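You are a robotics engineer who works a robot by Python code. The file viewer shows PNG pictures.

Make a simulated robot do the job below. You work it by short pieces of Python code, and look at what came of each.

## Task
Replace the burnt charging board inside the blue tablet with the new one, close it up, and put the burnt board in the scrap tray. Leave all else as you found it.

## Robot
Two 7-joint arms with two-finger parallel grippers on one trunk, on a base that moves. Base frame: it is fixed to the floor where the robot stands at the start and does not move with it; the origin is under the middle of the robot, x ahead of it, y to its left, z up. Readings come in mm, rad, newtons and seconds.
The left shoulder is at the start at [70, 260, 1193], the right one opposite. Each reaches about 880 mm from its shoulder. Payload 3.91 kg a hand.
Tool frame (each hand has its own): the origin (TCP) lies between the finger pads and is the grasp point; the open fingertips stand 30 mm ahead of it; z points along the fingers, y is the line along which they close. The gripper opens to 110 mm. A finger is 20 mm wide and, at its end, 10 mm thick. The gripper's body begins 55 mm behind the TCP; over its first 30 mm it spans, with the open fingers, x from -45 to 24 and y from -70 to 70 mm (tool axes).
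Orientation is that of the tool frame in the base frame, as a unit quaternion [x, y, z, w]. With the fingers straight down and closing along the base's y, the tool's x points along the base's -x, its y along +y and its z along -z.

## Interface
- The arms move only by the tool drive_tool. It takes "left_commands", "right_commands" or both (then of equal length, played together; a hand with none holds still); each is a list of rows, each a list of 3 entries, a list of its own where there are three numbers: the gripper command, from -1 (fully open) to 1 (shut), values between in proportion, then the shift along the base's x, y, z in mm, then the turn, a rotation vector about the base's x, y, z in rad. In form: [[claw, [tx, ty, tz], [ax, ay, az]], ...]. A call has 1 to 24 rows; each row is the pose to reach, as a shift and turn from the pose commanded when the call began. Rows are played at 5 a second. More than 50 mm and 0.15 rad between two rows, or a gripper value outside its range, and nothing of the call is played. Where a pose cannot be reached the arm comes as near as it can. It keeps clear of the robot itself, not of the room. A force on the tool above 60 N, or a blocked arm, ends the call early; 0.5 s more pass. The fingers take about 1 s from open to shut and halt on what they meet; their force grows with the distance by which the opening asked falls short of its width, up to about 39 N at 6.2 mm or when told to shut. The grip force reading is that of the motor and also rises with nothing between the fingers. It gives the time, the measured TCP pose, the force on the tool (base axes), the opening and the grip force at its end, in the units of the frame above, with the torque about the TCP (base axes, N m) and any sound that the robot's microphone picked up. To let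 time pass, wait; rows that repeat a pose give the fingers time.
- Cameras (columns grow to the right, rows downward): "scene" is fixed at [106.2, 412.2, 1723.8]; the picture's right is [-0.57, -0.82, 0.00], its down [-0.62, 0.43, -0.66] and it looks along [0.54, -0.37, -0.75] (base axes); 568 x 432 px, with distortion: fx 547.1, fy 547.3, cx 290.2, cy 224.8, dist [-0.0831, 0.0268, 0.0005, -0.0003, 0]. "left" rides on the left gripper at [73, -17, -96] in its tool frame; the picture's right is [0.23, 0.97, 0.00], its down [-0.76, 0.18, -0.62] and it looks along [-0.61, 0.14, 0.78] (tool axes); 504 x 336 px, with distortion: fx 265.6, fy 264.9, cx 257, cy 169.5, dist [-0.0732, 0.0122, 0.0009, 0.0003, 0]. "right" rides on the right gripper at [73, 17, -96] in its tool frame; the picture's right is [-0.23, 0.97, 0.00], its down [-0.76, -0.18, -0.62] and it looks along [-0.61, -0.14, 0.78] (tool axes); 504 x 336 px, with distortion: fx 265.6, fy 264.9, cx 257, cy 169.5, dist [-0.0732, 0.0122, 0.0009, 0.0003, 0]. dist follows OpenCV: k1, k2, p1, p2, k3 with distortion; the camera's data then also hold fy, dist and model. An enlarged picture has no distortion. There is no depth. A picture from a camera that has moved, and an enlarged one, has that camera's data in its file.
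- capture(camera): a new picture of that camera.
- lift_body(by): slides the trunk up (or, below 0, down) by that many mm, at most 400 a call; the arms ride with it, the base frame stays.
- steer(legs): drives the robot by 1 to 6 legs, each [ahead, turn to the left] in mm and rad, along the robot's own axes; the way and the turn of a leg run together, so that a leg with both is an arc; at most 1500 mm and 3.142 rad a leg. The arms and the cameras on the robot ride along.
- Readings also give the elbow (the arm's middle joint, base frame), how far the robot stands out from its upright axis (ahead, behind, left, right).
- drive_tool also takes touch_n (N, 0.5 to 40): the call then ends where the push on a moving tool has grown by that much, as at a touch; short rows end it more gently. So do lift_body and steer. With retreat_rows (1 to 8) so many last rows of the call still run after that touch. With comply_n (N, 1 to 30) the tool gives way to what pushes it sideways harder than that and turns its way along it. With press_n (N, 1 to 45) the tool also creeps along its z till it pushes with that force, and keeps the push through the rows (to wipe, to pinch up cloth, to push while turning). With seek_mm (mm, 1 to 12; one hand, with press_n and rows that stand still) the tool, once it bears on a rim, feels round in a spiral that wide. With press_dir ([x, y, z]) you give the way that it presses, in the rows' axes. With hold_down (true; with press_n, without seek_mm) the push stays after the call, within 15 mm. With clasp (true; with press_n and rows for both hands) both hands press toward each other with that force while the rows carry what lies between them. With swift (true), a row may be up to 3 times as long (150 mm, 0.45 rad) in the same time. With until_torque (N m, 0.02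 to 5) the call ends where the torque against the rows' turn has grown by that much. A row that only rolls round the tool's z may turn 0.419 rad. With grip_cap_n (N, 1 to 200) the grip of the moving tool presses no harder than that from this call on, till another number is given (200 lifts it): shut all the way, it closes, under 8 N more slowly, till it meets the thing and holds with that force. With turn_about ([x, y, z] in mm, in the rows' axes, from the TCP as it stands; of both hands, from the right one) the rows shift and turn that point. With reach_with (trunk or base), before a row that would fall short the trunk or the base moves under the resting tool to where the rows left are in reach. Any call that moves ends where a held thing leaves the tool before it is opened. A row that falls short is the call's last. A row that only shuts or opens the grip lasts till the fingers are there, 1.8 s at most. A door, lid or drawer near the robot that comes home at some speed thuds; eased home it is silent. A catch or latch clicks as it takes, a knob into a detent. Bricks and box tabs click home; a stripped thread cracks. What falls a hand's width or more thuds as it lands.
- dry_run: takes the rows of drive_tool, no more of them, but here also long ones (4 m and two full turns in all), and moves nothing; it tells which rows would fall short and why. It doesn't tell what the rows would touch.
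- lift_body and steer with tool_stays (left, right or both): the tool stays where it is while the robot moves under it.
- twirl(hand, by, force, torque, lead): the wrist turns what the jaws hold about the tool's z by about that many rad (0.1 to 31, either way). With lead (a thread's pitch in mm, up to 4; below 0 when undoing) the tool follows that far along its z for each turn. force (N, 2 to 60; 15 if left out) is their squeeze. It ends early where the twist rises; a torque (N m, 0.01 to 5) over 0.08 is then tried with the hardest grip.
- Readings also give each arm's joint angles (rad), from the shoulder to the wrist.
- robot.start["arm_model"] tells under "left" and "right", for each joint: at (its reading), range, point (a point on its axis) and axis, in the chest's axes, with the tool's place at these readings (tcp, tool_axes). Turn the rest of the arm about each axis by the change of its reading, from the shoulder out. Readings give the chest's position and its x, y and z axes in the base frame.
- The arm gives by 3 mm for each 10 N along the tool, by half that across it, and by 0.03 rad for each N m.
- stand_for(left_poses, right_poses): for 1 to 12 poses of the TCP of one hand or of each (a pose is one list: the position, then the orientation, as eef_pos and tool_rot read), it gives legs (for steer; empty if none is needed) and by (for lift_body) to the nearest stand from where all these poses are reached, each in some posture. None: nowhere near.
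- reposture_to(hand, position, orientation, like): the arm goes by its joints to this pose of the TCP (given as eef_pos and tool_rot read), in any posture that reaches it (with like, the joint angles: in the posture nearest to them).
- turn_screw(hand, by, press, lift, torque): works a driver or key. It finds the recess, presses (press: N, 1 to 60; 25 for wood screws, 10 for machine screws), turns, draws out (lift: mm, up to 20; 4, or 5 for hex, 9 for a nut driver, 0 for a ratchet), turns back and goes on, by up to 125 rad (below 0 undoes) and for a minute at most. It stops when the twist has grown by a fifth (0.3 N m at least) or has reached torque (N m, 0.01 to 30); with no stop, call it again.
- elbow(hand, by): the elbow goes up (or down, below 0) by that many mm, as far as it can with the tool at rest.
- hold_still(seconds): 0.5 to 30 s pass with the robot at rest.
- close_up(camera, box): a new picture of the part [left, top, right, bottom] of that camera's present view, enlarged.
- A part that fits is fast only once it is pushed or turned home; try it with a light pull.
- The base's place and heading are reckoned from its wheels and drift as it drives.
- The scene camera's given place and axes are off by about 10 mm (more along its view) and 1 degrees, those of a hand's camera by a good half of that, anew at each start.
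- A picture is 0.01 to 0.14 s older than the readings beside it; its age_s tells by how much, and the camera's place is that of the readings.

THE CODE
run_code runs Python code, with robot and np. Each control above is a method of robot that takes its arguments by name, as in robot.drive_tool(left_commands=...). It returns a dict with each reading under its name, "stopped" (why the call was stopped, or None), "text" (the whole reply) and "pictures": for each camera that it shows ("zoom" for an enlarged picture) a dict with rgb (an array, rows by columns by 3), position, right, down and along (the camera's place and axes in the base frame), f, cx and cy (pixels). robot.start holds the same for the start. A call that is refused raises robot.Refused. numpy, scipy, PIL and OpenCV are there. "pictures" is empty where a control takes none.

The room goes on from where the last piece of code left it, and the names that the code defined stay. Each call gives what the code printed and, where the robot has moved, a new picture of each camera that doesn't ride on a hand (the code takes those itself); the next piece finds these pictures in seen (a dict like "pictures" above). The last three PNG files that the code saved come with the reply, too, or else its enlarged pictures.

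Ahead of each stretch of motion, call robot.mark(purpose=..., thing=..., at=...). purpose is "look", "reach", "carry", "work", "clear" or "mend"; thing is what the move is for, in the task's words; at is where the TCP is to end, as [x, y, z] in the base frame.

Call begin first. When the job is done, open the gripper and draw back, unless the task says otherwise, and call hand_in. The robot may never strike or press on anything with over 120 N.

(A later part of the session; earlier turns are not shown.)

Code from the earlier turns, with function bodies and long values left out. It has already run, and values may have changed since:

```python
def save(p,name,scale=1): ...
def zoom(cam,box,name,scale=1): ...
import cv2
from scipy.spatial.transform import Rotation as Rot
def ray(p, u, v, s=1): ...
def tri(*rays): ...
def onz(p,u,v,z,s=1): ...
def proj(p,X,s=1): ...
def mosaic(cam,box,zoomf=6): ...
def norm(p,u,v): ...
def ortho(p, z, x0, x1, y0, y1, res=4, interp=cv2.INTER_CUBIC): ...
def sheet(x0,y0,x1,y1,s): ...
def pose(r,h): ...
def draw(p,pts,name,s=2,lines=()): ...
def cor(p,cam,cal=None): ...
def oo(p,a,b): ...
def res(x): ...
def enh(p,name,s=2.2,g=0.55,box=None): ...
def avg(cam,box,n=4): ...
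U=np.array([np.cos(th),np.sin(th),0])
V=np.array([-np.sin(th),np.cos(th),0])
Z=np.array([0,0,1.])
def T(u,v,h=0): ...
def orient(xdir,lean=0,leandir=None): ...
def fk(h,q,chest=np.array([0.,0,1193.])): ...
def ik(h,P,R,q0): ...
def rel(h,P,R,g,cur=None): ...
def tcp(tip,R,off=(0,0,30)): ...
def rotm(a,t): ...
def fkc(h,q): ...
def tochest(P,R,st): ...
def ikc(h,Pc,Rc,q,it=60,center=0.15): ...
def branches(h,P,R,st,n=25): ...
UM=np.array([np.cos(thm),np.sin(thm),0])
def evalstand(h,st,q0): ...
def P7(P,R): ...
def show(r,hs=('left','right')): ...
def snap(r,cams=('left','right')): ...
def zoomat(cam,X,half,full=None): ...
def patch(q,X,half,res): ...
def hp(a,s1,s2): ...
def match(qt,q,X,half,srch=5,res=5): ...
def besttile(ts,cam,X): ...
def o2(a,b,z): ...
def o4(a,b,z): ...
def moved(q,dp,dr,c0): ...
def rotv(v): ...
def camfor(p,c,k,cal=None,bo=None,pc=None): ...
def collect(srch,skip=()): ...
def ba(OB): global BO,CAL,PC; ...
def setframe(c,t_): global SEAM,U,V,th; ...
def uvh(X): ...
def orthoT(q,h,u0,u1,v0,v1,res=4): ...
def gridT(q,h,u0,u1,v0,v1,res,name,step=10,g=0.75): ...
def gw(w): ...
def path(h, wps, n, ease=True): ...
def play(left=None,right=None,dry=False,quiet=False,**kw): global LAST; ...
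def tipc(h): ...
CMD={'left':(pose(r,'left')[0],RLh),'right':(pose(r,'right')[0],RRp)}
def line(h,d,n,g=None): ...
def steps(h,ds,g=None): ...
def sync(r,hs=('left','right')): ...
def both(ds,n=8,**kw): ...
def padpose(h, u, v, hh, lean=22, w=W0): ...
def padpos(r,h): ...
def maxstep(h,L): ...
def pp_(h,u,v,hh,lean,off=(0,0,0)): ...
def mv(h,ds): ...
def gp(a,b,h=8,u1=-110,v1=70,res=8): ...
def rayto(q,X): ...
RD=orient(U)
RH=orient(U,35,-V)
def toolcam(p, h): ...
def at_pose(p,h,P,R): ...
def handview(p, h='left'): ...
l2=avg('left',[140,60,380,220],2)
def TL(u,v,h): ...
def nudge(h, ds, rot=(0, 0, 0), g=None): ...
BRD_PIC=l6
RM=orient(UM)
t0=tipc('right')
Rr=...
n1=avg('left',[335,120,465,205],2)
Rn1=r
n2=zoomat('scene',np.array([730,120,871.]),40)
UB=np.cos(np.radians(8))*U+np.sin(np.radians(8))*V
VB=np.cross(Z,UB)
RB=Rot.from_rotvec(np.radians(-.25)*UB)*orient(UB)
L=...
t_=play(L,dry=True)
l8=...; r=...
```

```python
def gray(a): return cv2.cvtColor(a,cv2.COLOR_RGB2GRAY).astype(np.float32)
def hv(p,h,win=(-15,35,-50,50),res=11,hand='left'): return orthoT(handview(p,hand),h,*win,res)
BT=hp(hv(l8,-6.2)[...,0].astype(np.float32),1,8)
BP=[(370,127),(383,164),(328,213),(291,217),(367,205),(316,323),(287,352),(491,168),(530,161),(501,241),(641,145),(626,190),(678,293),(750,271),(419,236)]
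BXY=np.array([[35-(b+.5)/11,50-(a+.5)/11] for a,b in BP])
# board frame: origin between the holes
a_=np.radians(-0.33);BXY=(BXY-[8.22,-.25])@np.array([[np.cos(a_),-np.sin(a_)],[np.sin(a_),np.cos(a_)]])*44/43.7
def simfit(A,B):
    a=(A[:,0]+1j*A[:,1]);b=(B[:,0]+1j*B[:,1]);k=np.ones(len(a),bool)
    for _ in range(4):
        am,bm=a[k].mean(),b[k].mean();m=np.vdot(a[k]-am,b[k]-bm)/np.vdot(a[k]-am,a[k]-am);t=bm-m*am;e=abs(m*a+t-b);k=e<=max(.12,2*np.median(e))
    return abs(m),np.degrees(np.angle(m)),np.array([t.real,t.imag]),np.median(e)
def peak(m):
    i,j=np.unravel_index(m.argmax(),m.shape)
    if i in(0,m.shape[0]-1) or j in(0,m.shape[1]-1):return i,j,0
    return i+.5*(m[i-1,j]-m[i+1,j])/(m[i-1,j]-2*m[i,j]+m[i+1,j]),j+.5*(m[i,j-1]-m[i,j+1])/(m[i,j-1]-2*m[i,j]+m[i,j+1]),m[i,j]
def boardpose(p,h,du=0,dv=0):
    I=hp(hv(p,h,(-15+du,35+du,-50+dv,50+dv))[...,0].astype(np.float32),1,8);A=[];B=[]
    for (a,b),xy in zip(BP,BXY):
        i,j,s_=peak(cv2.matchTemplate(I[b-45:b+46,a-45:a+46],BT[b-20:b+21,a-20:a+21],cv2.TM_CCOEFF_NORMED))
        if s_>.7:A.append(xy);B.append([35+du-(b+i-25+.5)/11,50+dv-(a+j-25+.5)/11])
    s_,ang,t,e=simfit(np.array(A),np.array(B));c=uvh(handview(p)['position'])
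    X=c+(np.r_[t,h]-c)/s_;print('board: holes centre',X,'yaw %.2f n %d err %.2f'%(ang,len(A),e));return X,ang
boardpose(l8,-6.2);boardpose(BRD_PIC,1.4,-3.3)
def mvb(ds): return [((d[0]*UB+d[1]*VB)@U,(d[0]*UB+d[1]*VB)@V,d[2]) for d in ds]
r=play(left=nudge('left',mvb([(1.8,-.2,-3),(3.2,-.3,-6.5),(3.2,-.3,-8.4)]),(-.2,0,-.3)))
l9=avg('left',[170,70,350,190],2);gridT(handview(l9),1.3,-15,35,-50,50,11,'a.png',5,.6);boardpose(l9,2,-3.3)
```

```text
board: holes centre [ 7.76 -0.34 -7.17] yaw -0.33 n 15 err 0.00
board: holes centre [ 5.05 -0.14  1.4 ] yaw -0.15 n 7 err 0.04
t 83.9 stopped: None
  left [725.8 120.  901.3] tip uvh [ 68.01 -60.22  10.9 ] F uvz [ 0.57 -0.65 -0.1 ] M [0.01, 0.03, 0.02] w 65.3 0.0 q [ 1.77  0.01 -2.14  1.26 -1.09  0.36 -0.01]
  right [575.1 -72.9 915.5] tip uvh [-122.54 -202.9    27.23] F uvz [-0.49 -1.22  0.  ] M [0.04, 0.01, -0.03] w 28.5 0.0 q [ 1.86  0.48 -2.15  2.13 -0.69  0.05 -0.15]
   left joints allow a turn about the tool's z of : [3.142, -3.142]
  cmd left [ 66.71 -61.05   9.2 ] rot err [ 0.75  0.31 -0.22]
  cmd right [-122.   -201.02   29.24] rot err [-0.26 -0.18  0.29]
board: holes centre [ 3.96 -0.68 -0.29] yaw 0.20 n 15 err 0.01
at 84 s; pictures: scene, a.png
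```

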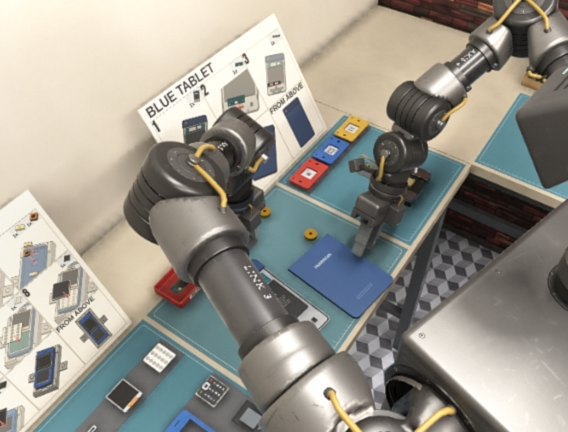

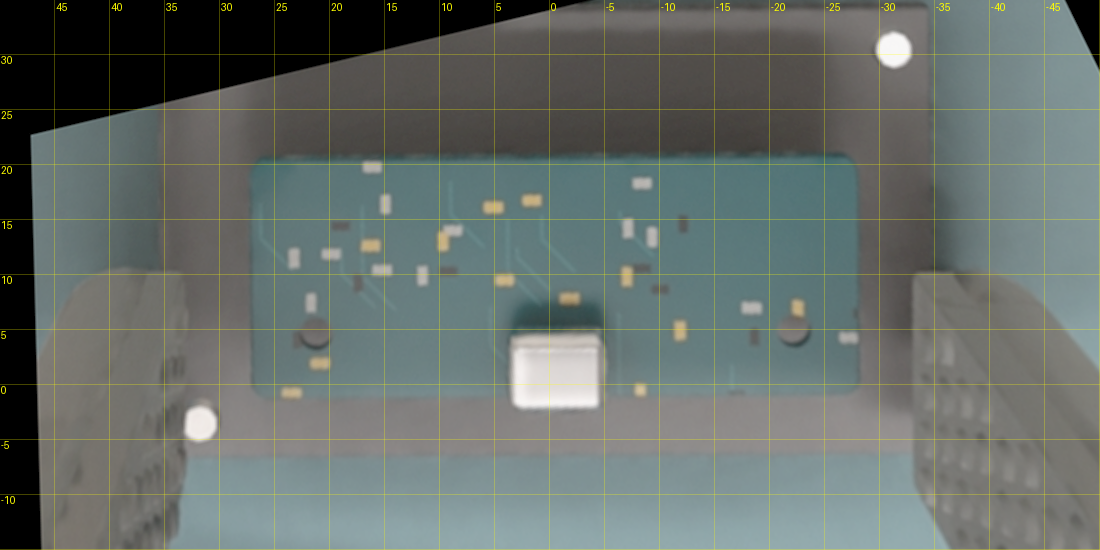

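```python
r=play(left=nudge('left',mvb([(-.5,-.3,-1.2),(-.8,-.5,-1.8)]),g=gw(61)))
l9=avg('left',[170,70,350,190],2);X,ang=boardpose(l9,2,-3.3)
```

```text
t 84.8 stopped: None
  left [723.8 119.8 897.9] tip uvh [ 66.25 -60.21   7.5 ] F uvz [0.  0.  0.4] M [0.03, -0.02, -0.03] w 61.5 0.1 q [ 1.77  0.01 -2.14  1.27 -1.08  0.35  0.  ]
  right [575.1 -73.  915.5] tip uvh [-122.56 -203.     27.23] F uvz [ 0.44 -0.31  0.4 ] M [-0.03, 0.0, 0.0] w 28.5 0.1 q [ 1.86  0.48 -2.15  2.13 -0.69  0.05 -0.15]
   left joints allow a turn about the tool's z of : [3.142, -3.142]
  cmd left [ 65.99 -61.66   7.4 ] rot err [ 0.38 -0.23 -0.11]
  cmd right [-122.   -201.02   29.24] rot err [-0.26 -0.18  0.29]
board: holes centre [5.39 0.31 1.92] yaw 0.37 n 15 err 0.03
at 85 s; pictures: scene, 428_zoom.png, 429_zoom.png
```

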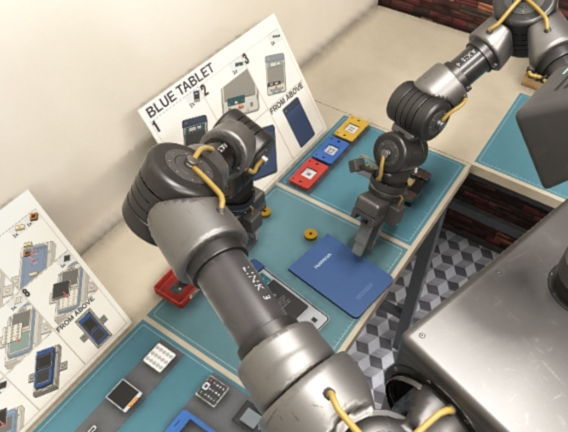

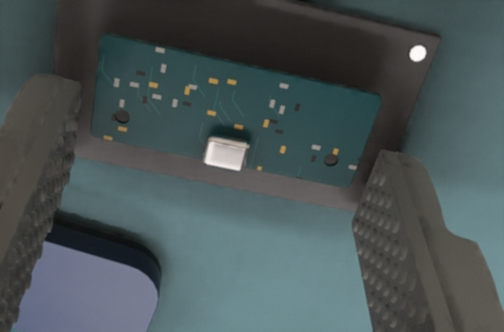

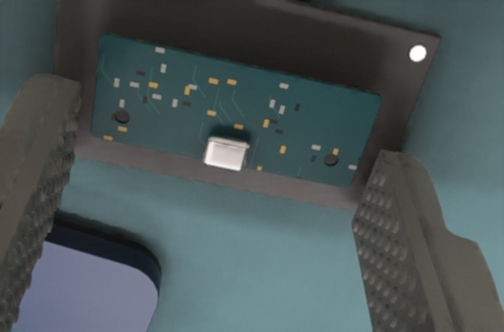

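```python
r=play(left=steps('left',[(0,0,0)],1),grip_cap_n=15)
l9=avg('left',[170,70,350,190],2);X,ang=boardpose(l9,2,-3.3);gridT(handview(l9),X[2],-15,35,-50,50,11,'a.png',5,.6)
```

```text
t 85.7 stopped: None
  left [723.5 119.7 897.7] tip uvh [ 65.87 -60.18   7.3 ] F uvz [0.15 1.51 1.5 ] M [0.03, 0.0, -0.01] w 55.7 14.8 q [ 1.77  0.01 -2.14  1.27 -1.08  0.35 -0.  ]
  right [575.1 -73.  915.5] tip uvh [-122.56 -203.     27.23] F uvz [-0.64  0.35  0.7 ] M [0.0, -0.01, 0.03] w 28.5 0.0 q [ 1.86  0.48 -2.15  2.13 -0.69  0.05 -0.15]
   left_mean force : [-0.01, -0.16, 0.26]
   right_mean force : [-0.03, -0.18, -0.02]
   left joints allow a turn about the tool's z of : [3.142, -3.142]
  cmd left [ 65.99 -61.66   7.4 ] rot err [ 0.47 -0.09 -0.22]
  cmd right [-122.   -201.02   29.24] rot err [-0.26 -0.18  0.29]
board: holes centre [ 5.44 -0.12  2.26] yaw 0.13 n 15 err 0.04
at 86 s; pictures: scene, a.png
```

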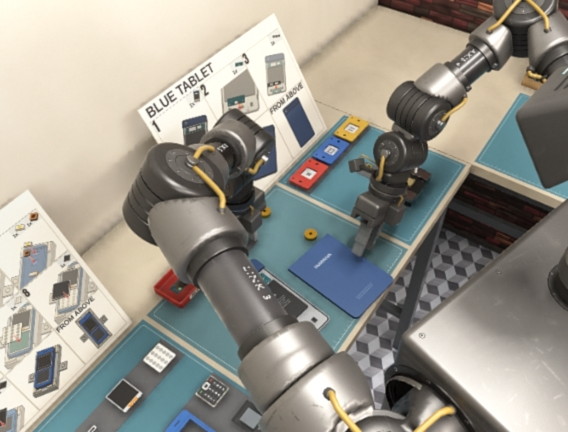

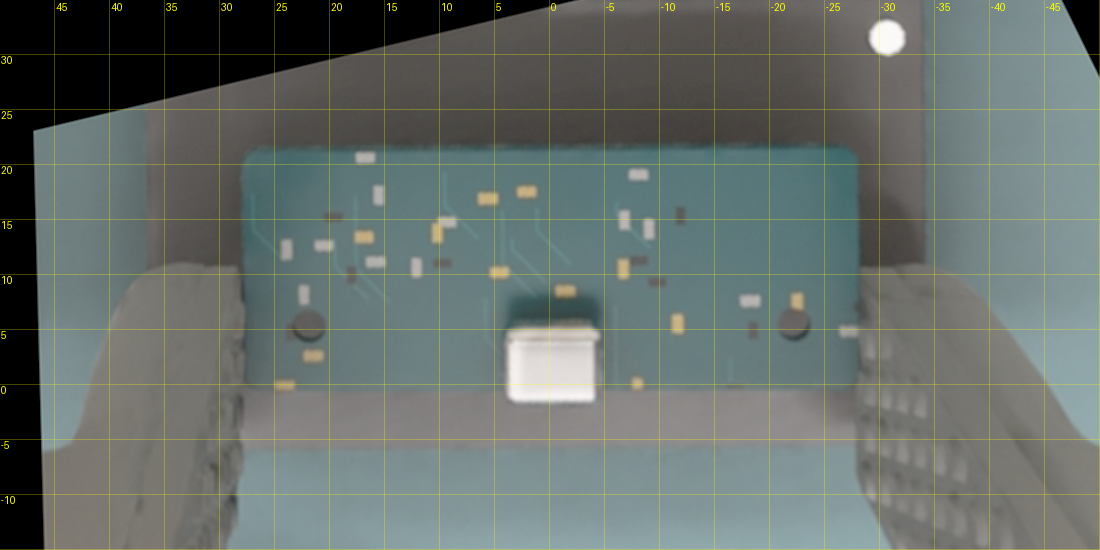

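```python
RS=Rot.from_rotvec(np.radians(-.45)*U+np.radians(-.2)*Z)*RD
OL=np.array([.7,1.2,0.3])
L=path('left',[(TL(64,-59,19),CMD['left'][1],1,.17),(TL(-45,-28,40),orient(U+UB),1,.52),(TL(-160,-1,20),RS,1,.86),(TL(-165.2,0,9),RS,1,1)],16)
print(maxstep('left',L))
robot.mark(purpose='carry',thing='new charging board',at=[float(a) for a in tcp(T(-165.2,0,3),RS)])
r=play(L)
def edge(prof,lo,hi,sign):
    g=np.gradient(cv2.GaussianBlur(prof.reshape(1,-1).astype(np.float32),(0,0),1.2).ravel())*sign;i=lo+int(g[lo:hi].argmax())
    return i+.5*(g[i-1]-g[i+1])/(g[i-1]-2*g[i]+g[i+1])
def blocks(p,h,u0=17.5,v0=0):
    for _ in range(2):
        I=np.log(gray(hv(p,h,(u0-12,u0+12,-50+v0,50+v0),10))+3)
        pr_=I[125:160].mean(0);xl=edge(pr_,65,130,-1);xr=edge(pr_,870,935,1)
        yl=edge(I[:,int(xl)+8:int(xl)+24].mean(1),145,200,1);yr=edge(I[:,int(xr)-24:int(xr)-8].mean(1),145,200,1)
        vl,vr=50+v0-(xl+.5)/10,50+v0-(xr+.5)/10;ul,ur=u0+12-(yl+.5)/10,u0+12-(yr+.5)/10
        s_=(vl-vr)/80;c=uvh(handview(p)['position']);X=c+(np.array([(ul+ur)/2,(vl+vr)/2,h])-c)/s_
        h=X[2];u0=X[0]+5;v0=X[1]
    ang=np.degrees((ur-ul)/76.8);print('blocks: near edge',X,'yaw %.2f'%ang);return X,ang
blocks(BRD_PIC,1.4)
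l10=avg('left',[170,55,350,175],2);X,ang=boardpose(l10,2,-3.3);B_,ab=blocks(l10,-5);gridT(handview(l10),B_[2],-15,35,-50,50,11,'a.png',5,.6)
```

```text
(np.float64(36.52443544753836), 0.02357697504675984)
t 89.2 stopped: None
  left [483.2 125.9 898.6] tip uvh [-167.02    0.51    8.2 ] F uvz [ 0.17 -0.14 -0.6 ] M [0.0, -0.01, 0.02] w 55.7 14.9 q [ 1.8   0.14 -1.99  2.28 -1.13 -0.07  0.65]
  right [575.1 -72.9 915.5] tip uvh [-122.54 -202.9    27.23] F uvz [-0.19 -0.37  0.  ] M [0.03, -0.03, 0.01] w 28.5 0.1 q [ 1.86  0.48 -2.15  2.13 -0.69  0.05 -0.15]
   left joints allow a turn about the tool's z of : [3.665, -2.269]
  cmd left [-165.9   -1.2    8.7] rot err [0.4  0.44 0.14]
  cmd right [-122.   -201.02   29.24] rot err [-0.26 -0.18  0.29]
blocks: near edge [12.2   0.17  0.79] yaw -0.04
board: holes centre [ 5.41 -0.1   2.17] yaw 0.16 n 15 err 0.03
blocks: near edge [12.85  0.84 -4.38] yaw -0.06
at 89 s; pictures: scene, a.png
```

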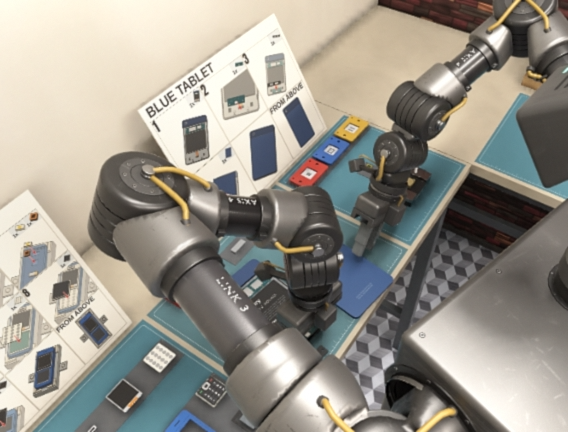

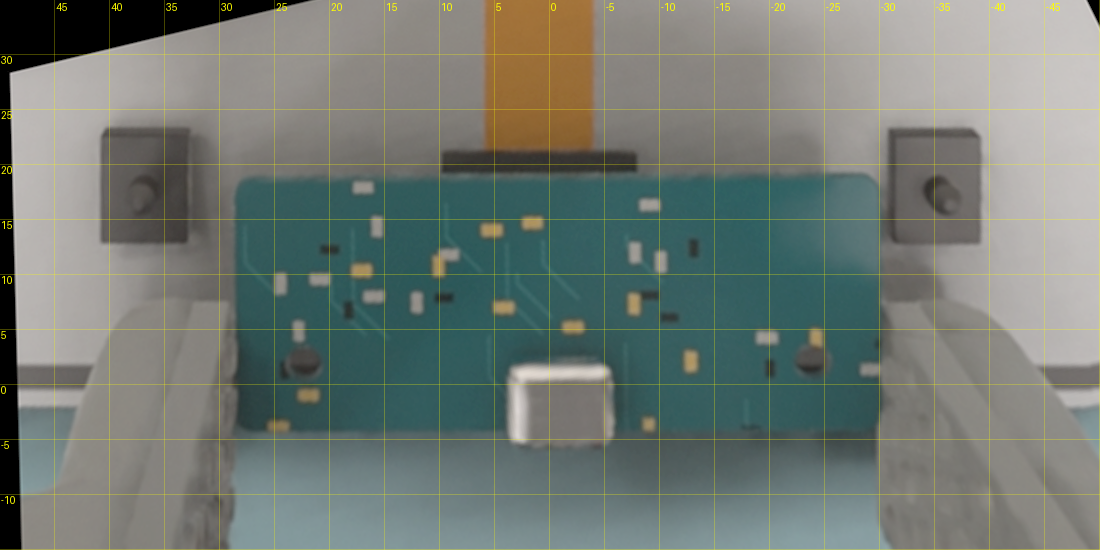

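```python
def chk(h):
    global l10,X,B_
    l10=avg('left',[170,55,350,175],2);X,ang=boardpose(l10,2,-3.3);B_,ab=blocks(l10,h);gridT(handview(l10),X[2],-15,35,-50,50,11,'a.png',5,.6)
    e=np.array([B_[0]-7.1-X[0],B_[1]-X[1],B_[2]-X[2],ab-ang]);print('to go u,v,h,yaw',e);return e
r=play(left=nudge('left',[(.2,.6,-1.4),(.3,.85,-2.8)],(0,0,-.15)));e=chk(-1.6)
```

```text
t 90.1 stopped: None
  left [483.4 126.7 897. ] tip uvh [-166.65    1.24    6.6 ] F uvz [ 0.18 -0.97  0.2 ] M [-0.02, 0.0, 0.04] w 55.7 15.1 q [ 1.79  0.14 -2.    2.28 -1.13 -0.08  0.65]
  right [575.1 -72.8 915.5] tip uvh [-122.52 -202.81   27.23] F uvz [0.19 0.37 0.8 ] M [0.02, -0.01, 0.02] w 28.5 0.0 q [ 1.86  0.48 -2.15  2.13 -0.69  0.05 -0.15]
   left joints allow a turn about the tool's z of : [3.665, -2.269]
  cmd left [-165.6    -0.35    5.9 ] rot err [0.4  0.44 0.29]
  cmd right [-122.   -201.02   29.24] rot err [-0.26 -0.18  0.29]
board: holes centre [ 5.41 -0.1   2.18] yaw 0.16 n 15 err 0.03
blocks: near edge [12.77 -0.37 -1.71] yaw -0.07
to go u,v,h,yaw [ 0.26 -0.27 -3.89 -0.23]
at 90 s; pictures: scene, a.png
```

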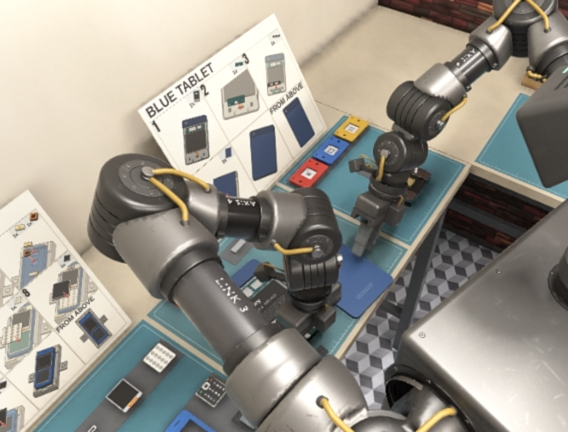

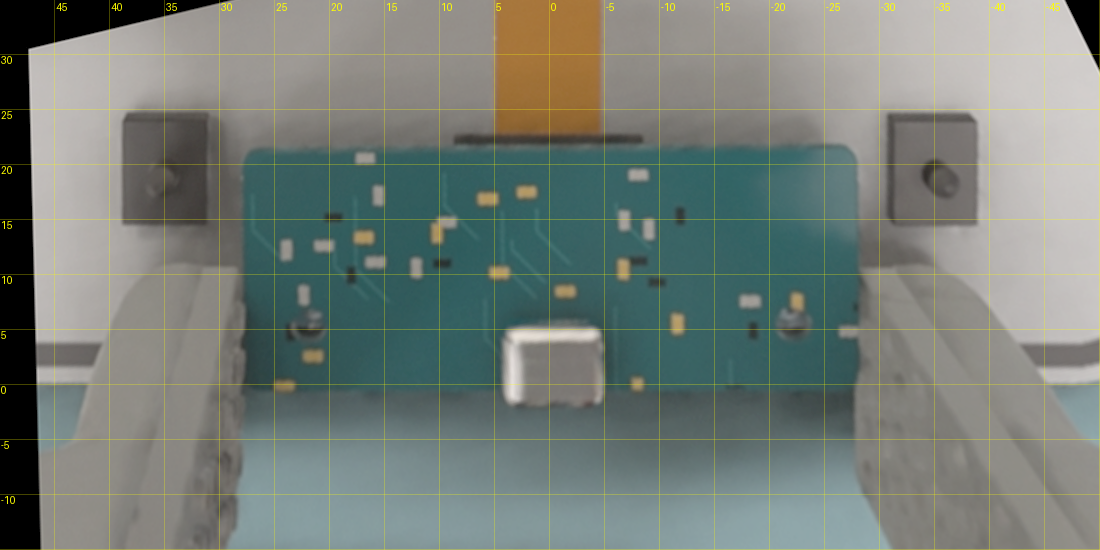

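```python
r=play(left=nudge('left',[(.15,-.15,-1.2),(.2,-.2,-2.3),(.2,-.2,-3.3)]));e=chk(1)
p=avg('left',[195,90,315,150],2);enh(p,'b.png',2.2,.6)
```

```text
t 90.8 stopped: None
  left [484.8 126.  892.8] tip uvh [-165.39    0.18    2.4 ] F uvz [-0.28  0.58  2.9 ] M [0.07, -0.03, -0.01] w 55.7 15.2 q [ 1.78  0.14 -2.    2.28 -1.13 -0.09  0.65]
  right [574.9 -72.9 915.7] tip uvh [-122.74 -202.86   27.43] F uvz [-0.54  0.33 -1.1 ] M [0.02, 0.03, -0.03] w 28.5 0.1 q [ 1.86  0.48 -2.15  2.13 -0.69  0.05 -0.15]
   left joints allow a turn about the tool's z of : [3.665, -2.269]
  cmd left [-165.4    -0.55    2.6 ] rot err [0.3  0.32 0.29]
  cmd right [-122.   -201.02   29.24] rot err [-0.26 -0.18  0.29]
board: holes centre [ 5.41 -0.1   2.17] yaw 0.17 n 15 err 0.03
blocks: near edge [12.57 -0.17  0.9 ] yaw -0.07
to go u,v,h,yaw [ 0.06 -0.06 -1.27 -0.24]
at 91 s; pictures: scene, a.png, b.png
```

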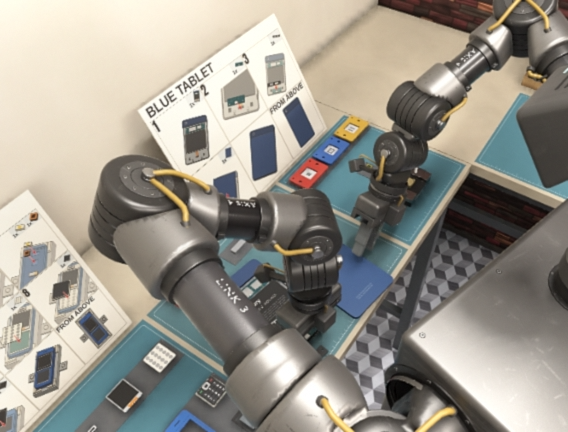

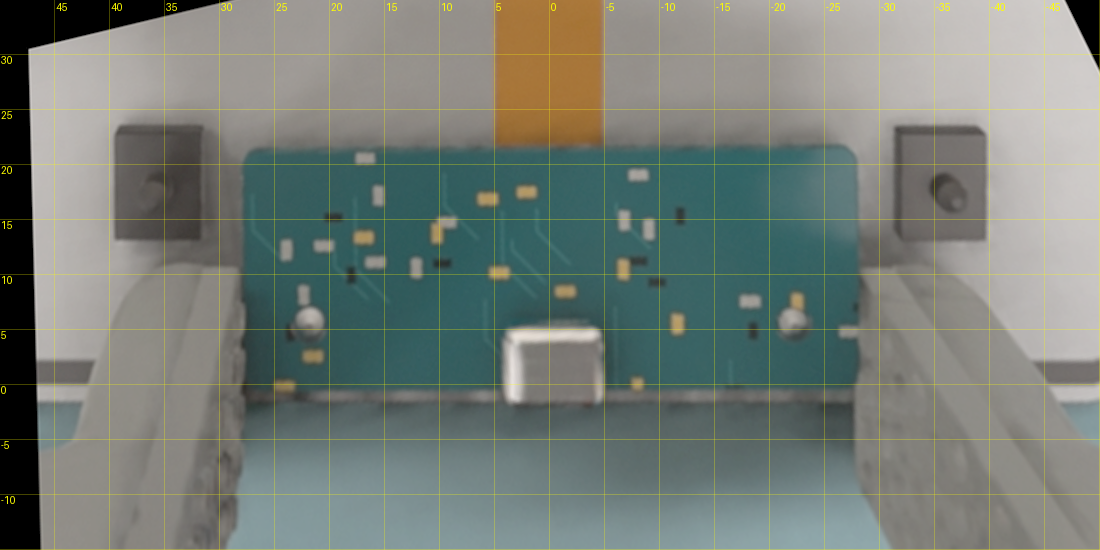

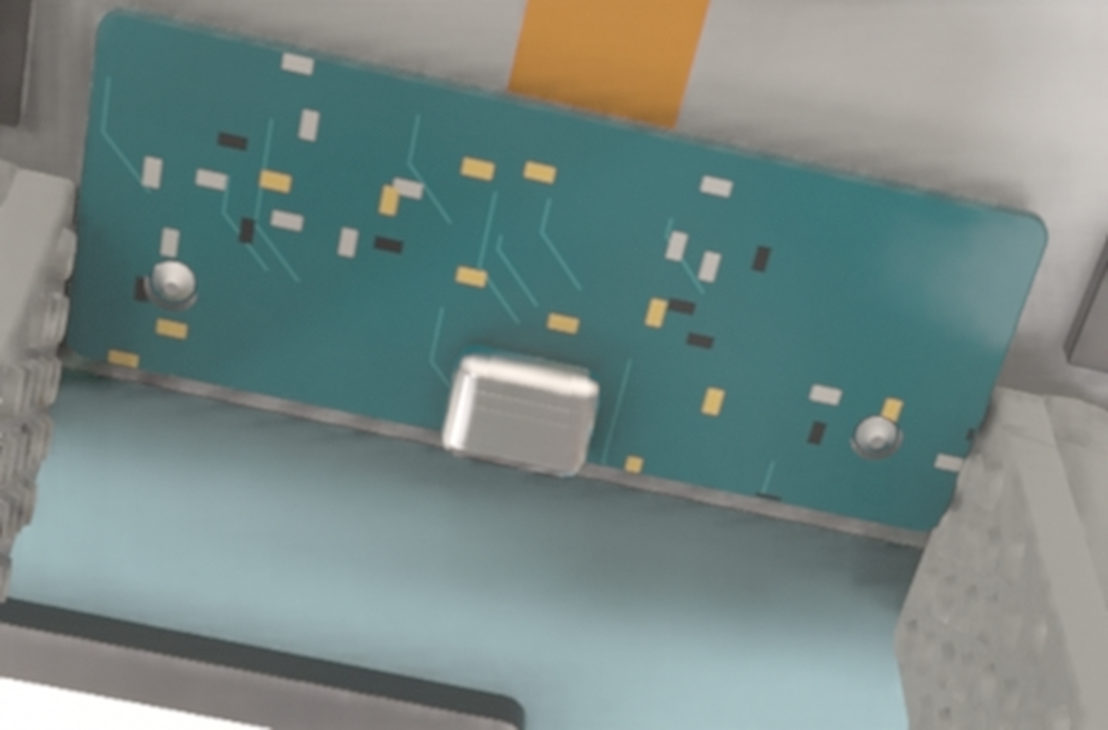

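```python
robot.mark(purpose='work',thing='new charging board',at=[float(a) for a in CMD['left'][0]+10.4*U+1*Z])
ds=[(0,0,0.3),(0,0,.3),(0,0,3),(0,0,7.5),(3,0,10),(7.5,0,10.5),(10.4,0,10),(10.4,0,8.5)]
gs=[gw(62),gw(62),gw(62),gw(62),gw(15),gw(15),gw(15),gw(15)]
L=[(P,R,g) for (P,R,_),g in zip(steps('left',ds),gs)]
r=play(left=L)
l11=avg('left',[170,55,350,175],2);B_,ab=blocks(l11,-7,7);gridT(handview(l11),B_[2],-25,25,-50,50,11,'a.png',5,.6)
```

```text
t 93.1 stopped: None
  left [495.3 130.3 901.7] tip uvh [-154.13    1.97   11.3 ] F uvz [ 0.1  -0.02  0.8 ] M [-0.01, 0.01, -0.03] w 40.6 0.0 q [ 1.81  0.16 -2.    2.26 -1.11 -0.05  0.6 ]
  right [575.1 -72.9 915.5] tip uvh [-122.54 -202.9    27.23] F uvz [-0.27  0.17  0.  ] M [-0.03, 0.0, -0.03] w 28.5 0.1 q [ 1.86  0.48 -2.15  2.13 -0.69  0.05 -0.15]
   left joints allow a turn about the tool's z of : [3.491, -2.269]
  cmd left [-155.     -0.55   11.1 ] rot err [ 0.31  0.2  -0.05]
  cmd right [-122.   -201.02   29.24] rot err [-0.26 -0.18  0.29]
blocks: near edge [ 1.5  -1.27 -7.29] yaw 0.63
at 93 s; pictures: scene, a.png
```

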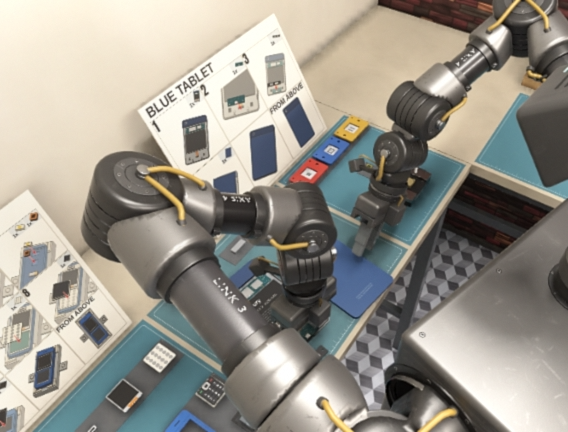

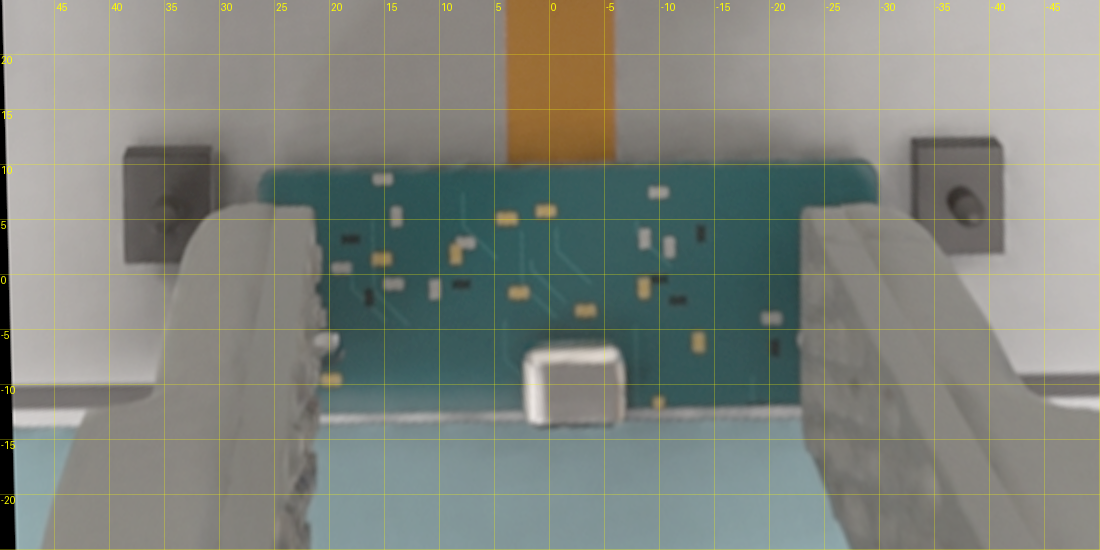

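```python
r=play(left=steps('left',[(-.3,-.7,-1),(-.5,-1.1,-2),(-.5,-1.1,-3)]),grip_cap_n=200)
l11=avg('left',[170,55,350,175],2);B_,ab=blocks(l11,-4.3,7)
if r['left_width']<18 and abs(B_[1])<1.6:
    r=play(left=steps('left',[(0,B_[1]*.5,-2),(0,B_[1]*.5,-3),(0,B_[1]*.5,-3),(0,B_[1]*.5,-3),(0,B_[1]*.5,-3)]),press_n=16)
l11=avg('left',[170,55,350,175],2);B_,ab=blocks(l11,0,7);gridT(handview(l11),B_[2],-25,25,-50,50,11,'a.png',5,.6)
```

```text
t 95.1 stopped: None
  left [494.5 127.2 899.5] tip uvh [-155.61   -0.87    9.1 ] F uvz [0.36 0.22 0.6 ] M [-0.04, 0.01, -0.06] w 14.9 0.0 q [ 1.8   0.15 -2.01  2.25 -1.11 -0.06  0.6 ]
  right [575.1 -72.9 915.5] tip uvh [-122.54 -202.9    27.23] F uvz [ 0.   0.  -0.9] M [-0.01, 0.01, -0.02] w 28.5 0.1 q [ 1.86  0.48 -2.15  2.13 -0.69  0.05 -0.15]
   left joints allow a turn about the tool's z of : [3.491, -2.269]
  cmd left [-155.5    -1.65    8.1 ] rot err [ 0.31  0.2  -0.05]
  cmd right [-122.   -201.02   29.24] rot err [-0.26 -0.18  0.29]
blocks: near edge [ 1.93 -0.13 -4.31] yaw 0.63
t 96.3 stopped: None
  left [496.  126.7 895.2] tip uvh [-154.2    -1.64    4.8 ] F uvz [ 0.05  1.53 15.  ] M [0.04, 0.03, -0.01] w 14.9 0.1 q [ 1.79  0.15 -2.01  2.25 -1.12 -0.07  0.6 ]
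  right [574.  -74.2 915.8] tip uvh [-123.91 -203.92   27.53] F uvz [-0.12 -0.07 -0.3 ] M [0.0, -0.02, 0.04] w 28.5 0.1 q [ 1.86  0.48 -2.15  2.13 -0.69  0.05 -0.15]
   left_mean force : [-0.36, 2.37, 18.47]
   right_mean force : [0.17, 0.47, 0.09]
   left joints allow a turn about the tool's z of : [3.491, -2.269]
   heard : snap
  cmd left [-154.21   -2.11    0.3 ] rot err [ 0.44  0.1  -0.05]
  cmd right [-122.   -201.02   29.24] rot err [-0.26 -0.18  0.29]
blocks: near edge [ 1.76 -0.1  -1.14] yaw 0.67
at 96 s; pictures: scene, a.png
```

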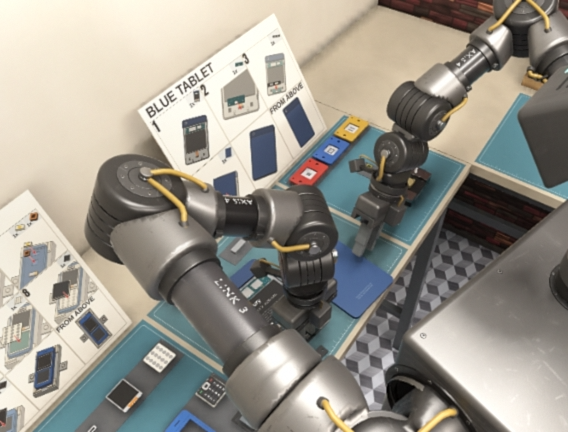

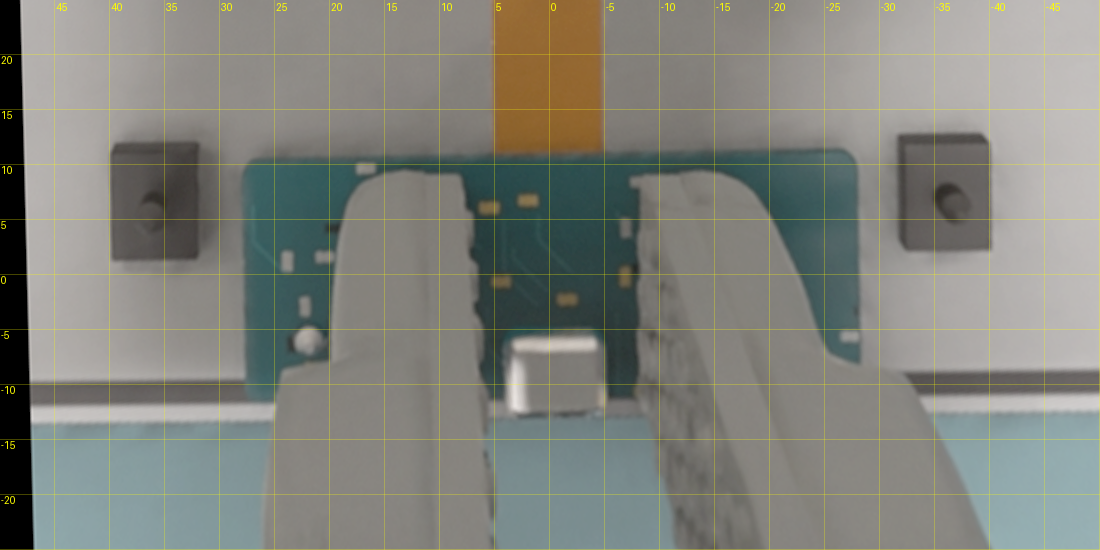

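```python
r=play(left=steps('left',[(0,.2,3),(0,.4,6.3)]))
l11=avg('left',[170,55,350,175],2);B_,ab=blocks(l11,-2,7)
```

```text
t 97.1 stopped: None
  left [493.8 127.6 896.2] tip uvh [-156.13   -0.26    5.8 ] F uvz [ 0.1  -0.02  0.5 ] M [-0.01, 0.01, 0.01] w 14.9 0.0 q [ 1.8   0.15 -2.01  2.25 -1.12 -0.07  0.61]
  right [574.  -74.4 916. ] tip uvh [-123.95 -204.11   27.73] F uvz [ 0.19 -0.05 -0.3 ] M [0.0, -0.02, -0.01] w 28.5 0.0 q [ 1.86  0.48 -2.15  2.13 -0.69  0.05 -0.15]
   left joints allow a turn about the tool's z of : [3.491, -2.269]
  cmd left [-154.21   -1.71    6.6 ] rot err [ 0.44  0.1  -0.05]
  cmd right [-122.   -201.02   29.24] rot err [-0.26 -0.18  0.29]
blocks: near edge [ 3.1   0.06 -2.17] yaw 0.65
at 97 s; pictures: scene, 461_zoom.png, 462_zoom.png
```

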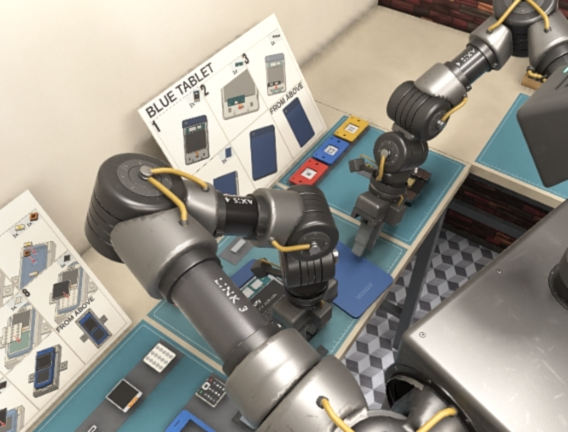

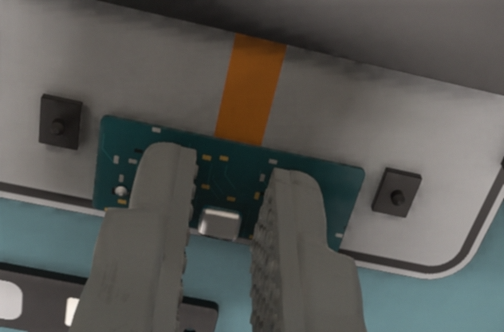

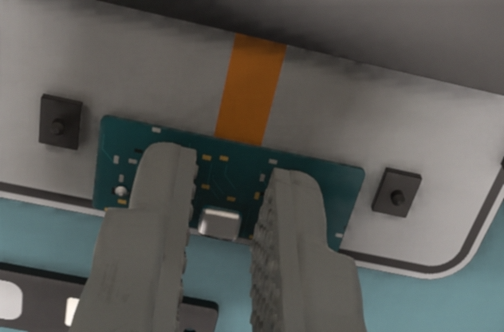

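```python
r=play(left=steps('left',[(0,0,0),(0,0,.9),(0,0,1.8)],1),grip_cap_n=3)
l12=avg('left',[170,55,350,175],2);B_,ab=blocks(l12,-3,8);gridT(handview(l12),B_[2],-25,25,-50,50,11,'a.png',5,.6)
try: X,ang=boardpose(l12,B_[2]+.5,B_[0]-7.1-8.2)
except Exception as e: print(e)
```

```text
t 98.9 stopped: None
  left [494.5 128.2 898.6] tip uvh [-155.38    0.17    8.2 ] F uvz [ 0.27 -0.17 -0.6 ] M [-0.01, 0.01, 0.01] w 8.6 4.3 q [ 1.8   0.15 -2.    2.25 -1.12 -0.06  0.61]
  right [574.2 -74.2 915.8] tip uvh [-123.71 -203.97   27.53] F uvz [-0.29 -0.34  0.3 ] M [-0.01, 0.02, -0.02] w 28.5 0.2 q [ 1.86  0.48 -2.15  2.13 -0.69  0.05 -0.15]
   left joints allow a turn about the tool's z of : [3.491, -2.269]
  cmd left [-154.21   -1.71    8.4 ] rot err [0.43 0.21 0.07]
  cmd right [-122.   -201.02   29.24] rot err [-0.26 -0.18  0.29]
blocks: near edge [ 2.86  0.09 -2.24] yaw 0.59
board: holes centre [-3.71 -0.07 -1.19] yaw 0.70 n 7 err 0.08
at 99 s; pictures: scene, a.png
```

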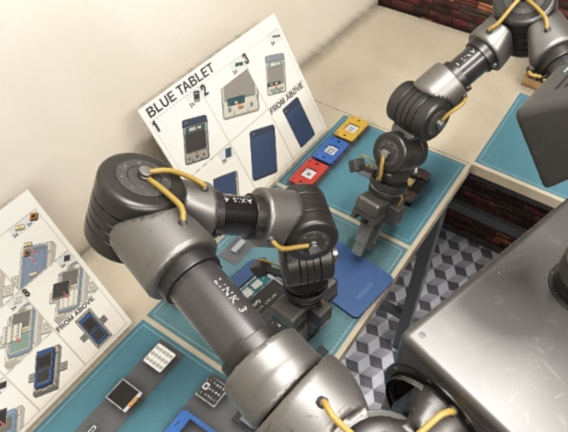

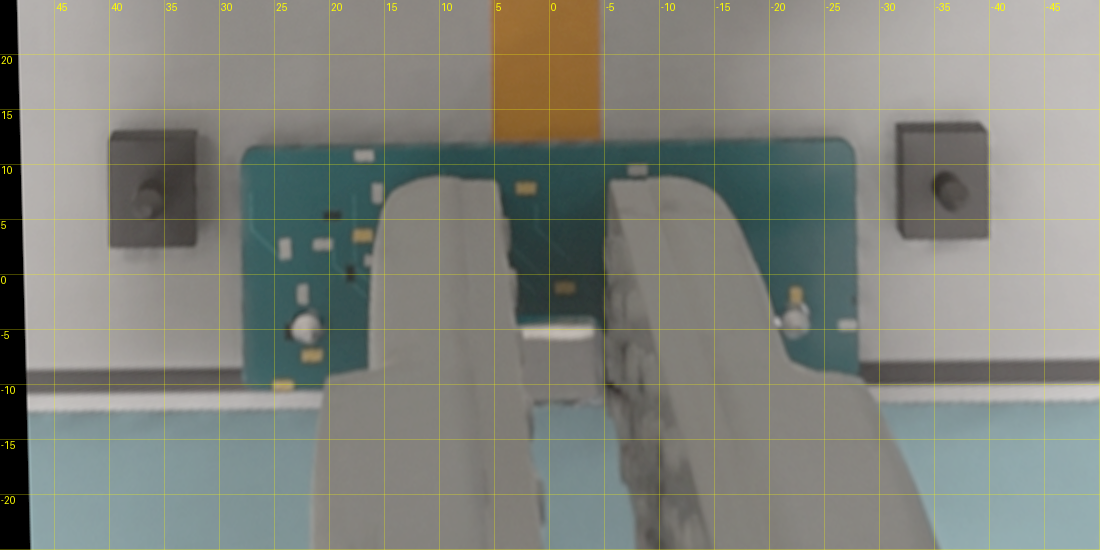

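```python
L=[(P,R,g) for (P,R,_),g in zip(steps('left',[(0,0,-1.2),(0,0,-2.1),(0,0,-2.1)]),(1,1,gw(20)))]
r=play(left=L,grip_cap_n=3)
OL=np.array([-1.3,1.5,-.4])
robot.mark(purpose='reach',thing='speaker bar',at=[float(a) for a in tcp(T(-197.5,35.5,.5),RS)])
L=path('left',[(TL(-156,0,14),RS,gw(30),.25),(TL(-182,22,20),RS,gw(94),.6),(TL(-197.5,35.5,7),RS,gw(94),1)],10)
r=play(left=L,grip_cap_n=200)
l13=avg('left',[140,60,380,220],2);gridT(handview(l13),-4,-25,25,-65,65,9,'a.png',5,.6)
l14=avg('left',[240,5,420,125],3);gridT(at_pose(l14,'left',*pose(r,'left')),4,-175,-130,-50,50,12,'b.png',5,.7)
```

```text
t 99.8 stopped: None
  left [492.8 126.  895.6] tip uvh [-157.53   -1.59    5.2 ] F uvz [ 0.34 -0.29  0.5 ] M [0.0, -0.02, 0.01] w 19.8 0.1 q [ 1.79  0.15 -2.01  2.25 -1.12 -0.07  0.6 ]
  right [574.2 -74.2 915.7] tip uvh [-123.71 -203.97   27.43] F uvz [-0.56  0.23  0.8 ] M [0.03, -0.02, -0.02] w 28.5 0.0 q [ 1.86  0.48 -2.15  2.13 -0.69  0.05 -0.15]
   left joints allow a turn about the tool's z of : [3.491, -2.269]
  cmd left [-154.21   -1.71    6.3 ] rot err [0.43 0.21 0.07]
  cmd right [-122.   -201.02   29.24] rot err [-0.26 -0.18  0.29]
t 102.1 stopped: None
  left [444.3 154.  897.2] tip uvh [-198.36   36.52    6.8 ] F uvz [-0.23 -0.56  0.4 ] M [-0.03, -0.01, 0.02] w 93.9 0.2 q [ 1.79  0.17 -2.02  2.46 -1.14 -0.17  0.78]
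  right [574.3 -74.2 915.7] tip uvh [-123.62 -203.99   27.43] F uvz [ 0.53  0.08 -0.4 ] M [0.01, -0.01, 0.0] w 28.5 0.1 q [ 1.86  0.48 -2.15  2.13 -0.69  0.05 -0.15]
   left joints allow a turn about the tool's z of : [3.665, -2.269]
  cmd left [-196.2   34.     7.4] rot err [ 0.1   0.06 -0.08]
  cmd right [-122.   -201.02   29.24] rot err [-0.26 -0.18  0.29]
at 102 s; pictures: scene, a.png, b.png
```

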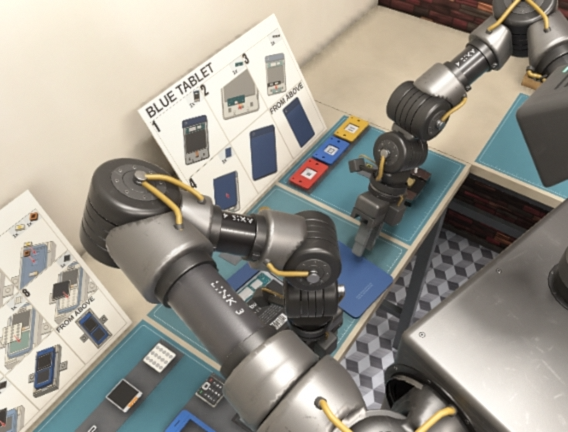

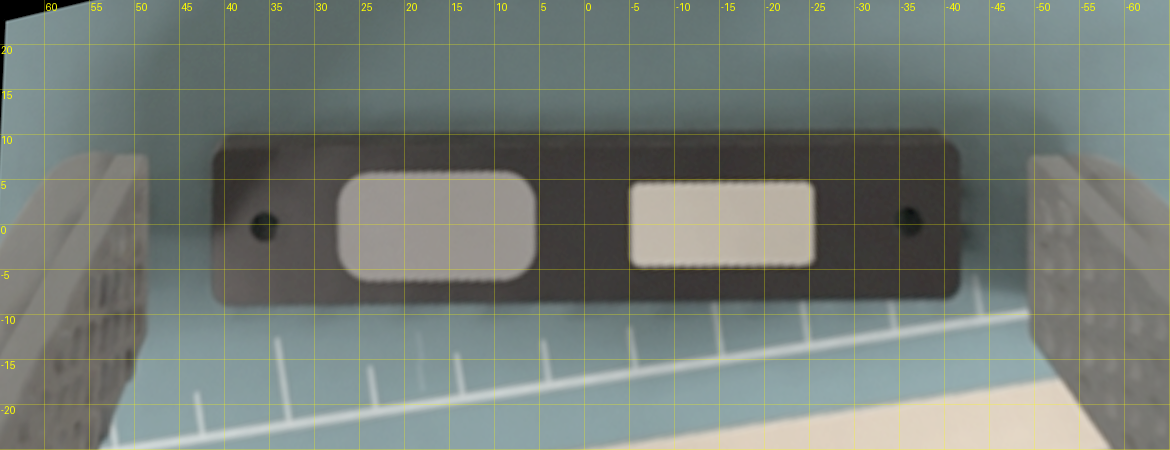

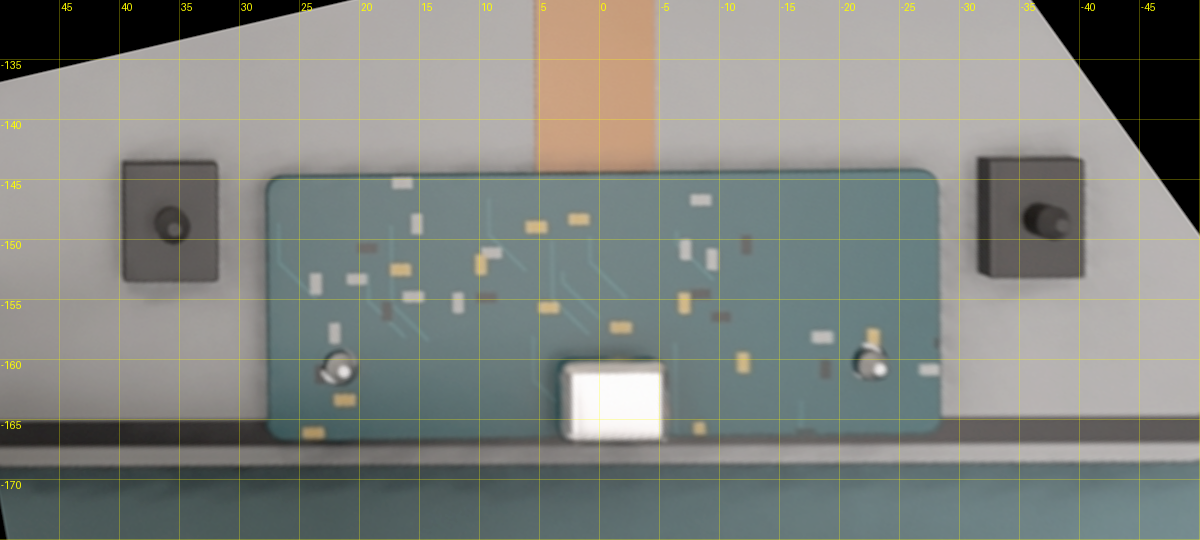

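```python
L=nudge('left',[(-.1,-.2,-3),(-.2,-.3,-5.7),(-.2,-.3,-6.9),(-.2,-.3,-6.9)],(0,0,.35));L=[(P,R,g) for (P,R,_),g in zip(L,(gw(94),gw(90),gw(90),1))]
r=play(left=L,grip_cap_n=20)
l13=avg('left',[140,60,380,220],2);gridT(handview(l13),2.3,-25,25,-65,65,9,'a.png',5,.6)
```

```text
t 103.6 stopped: None
  left [445.6 154.  890.1] tip uvh [-197.07   36.4    -0.3 ] F uvz [ 0.2  -0.46 -0.2 ] M [-0.02, 0.01, 0.01] w 83.6 19.5 q [ 1.77  0.16 -2.03  2.44 -1.14 -0.18  0.78]
  right [574.2 -74.2 915.7] tip uvh [-123.71 -203.97   27.43] F uvz [ 1.09  0.26 -0.4 ] M [0.01, 0.0, 0.01] w 28.5 0.1 q [ 1.86  0.48 -2.15  2.13 -0.69  0.05 -0.15]
   left joints allow a turn about the tool's z of : [3.665, -2.269]
  cmd left [-196.4   33.7    0.5] rot err [0.44 0.1  0.04]
  cmd right [-122.   -201.02   29.24] rot err [-0.26 -0.18  0.29]
at 104 s; pictures: scene, a.png
```

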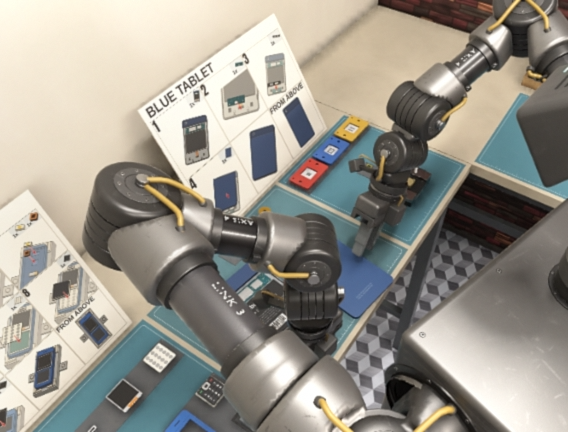

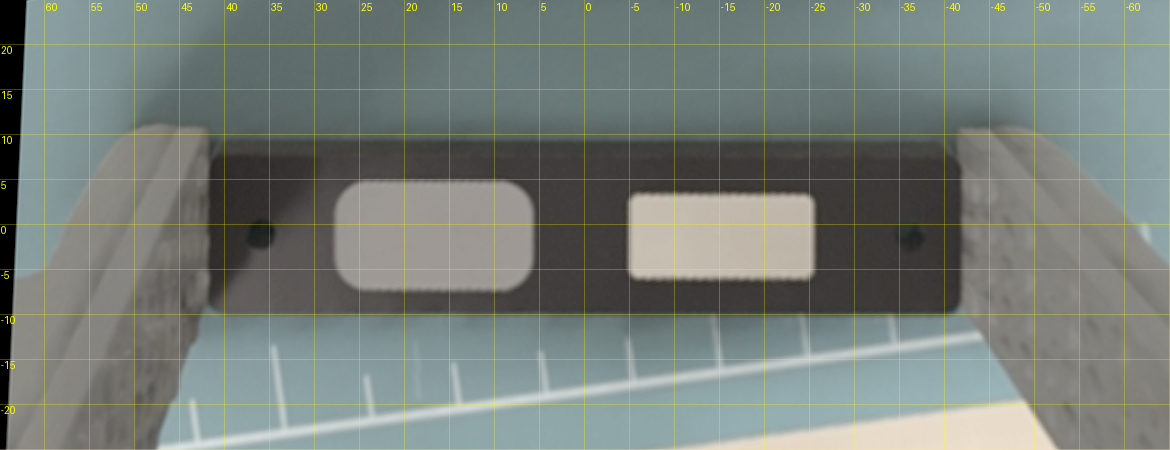

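```python
OL=np.array([-1.2,1.6,-.4]);RS2=CMD['left'][1]
L=path('left',[(TL(-196,35,10),RS2,1,.22),(TL(-170,15,21),RS2,1,.55),(TL(-148,0.5,15),RS2,1,.85),(TL(-147.2,0,11.5),RS2,1,1)],11)
robot.mark(purpose='carry',thing='speaker bar',at=[float(a) for a in tcp(T(-147.2,0,5),RS2)])
r=play(L)
def basepose(p,h,u0=0,v0=0):
    # outline of the tablet's frame in the hand view; returns the middle of its near edge
    for _ in range(2):
        I=np.log(hv(p,h,(u0-30,u0+40,-70+v0,70+v0),10)[...,0].astype(np.float32)+3)
        pr_=I[180:230].mean(0);xl=edge(pr_,75,125,1);xr=edge(pr_,1275,1325,-1)
        # dark gasket line inside the rim is the firmer mark
        xl=edge(pr_,85,150,-1);xr=edge(pr_,1250,1315,1)
        yl=edge(I[:,340:390].mean(1),555,615,1);yr=edge(I[:,1010:1060].mean(1),555,615,1)
        vl,vr=70+v0-(xl+.5)/10,70+v0-(xr+.5)/10;ul,ur=u0+40-(yl+.5)/10,u0+40-(yr+.5)/10
        pf=I[190:230].mean(0);vf=70+v0-((edge(pf,620,680,1 if pf[700]>pf[600] else -1)+edge(pf,720,780,-1 if pf[700]>pf[800] else 1))/2+.5)/10
        print('  ',np.array([vl,vr,vl-vr,(vl+vr)/2,vf,ul,ur]));break
l15=avg('left',[140,30,380,190],3)
gridT(handview(l2),-17.7,-25,40,-65,65,9,'a.png',5,.6);gridT(handview(l15),-9,-25,40,-65,65,9,'b.png',5,.6)
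basepose(l2,-17.7,2,-1.4);basepose(l15,-9,-1.2,0)
```

```text
t 106.1 stopped: None
  left [502.4 129.8 901.5] tip uvh [-147.26   -0.08   11.1 ] F uvz [-0.09 -0.39 -1.7 ] M [0.0, 0.02, -0.02] w 83.6 19.1 q [ 1.81  0.17 -2.    2.23 -1.12 -0.04  0.58]
  right [574.2 -74.2 915.7] tip uvh [-123.71 -203.97   27.43] F uvz [ 0.05 -0.22 -0.4 ] M [-0.03, -0.01, 0.0] w 28.5 0.0 q [ 1.86  0.48 -2.15  2.13 -0.69  0.05 -0.15]
   left joints allow a turn about the tool's z of : [3.491, -2.443]
  cmd left [-146.    -1.6   11.9] rot err [0.44 0.1  0.04]
  cmd right [-122.   -201.02   29.24] rot err [-0.26 -0.18  0.29]
   [ 56.31 -59.49 115.8   -1.59  -1.38 -16.68 -16.93]
   [ 57.9  -58.27 116.16  -0.18  -0.11 -16.8  -16.95]
at 106 s; pictures: scene, a.png, b.png
```

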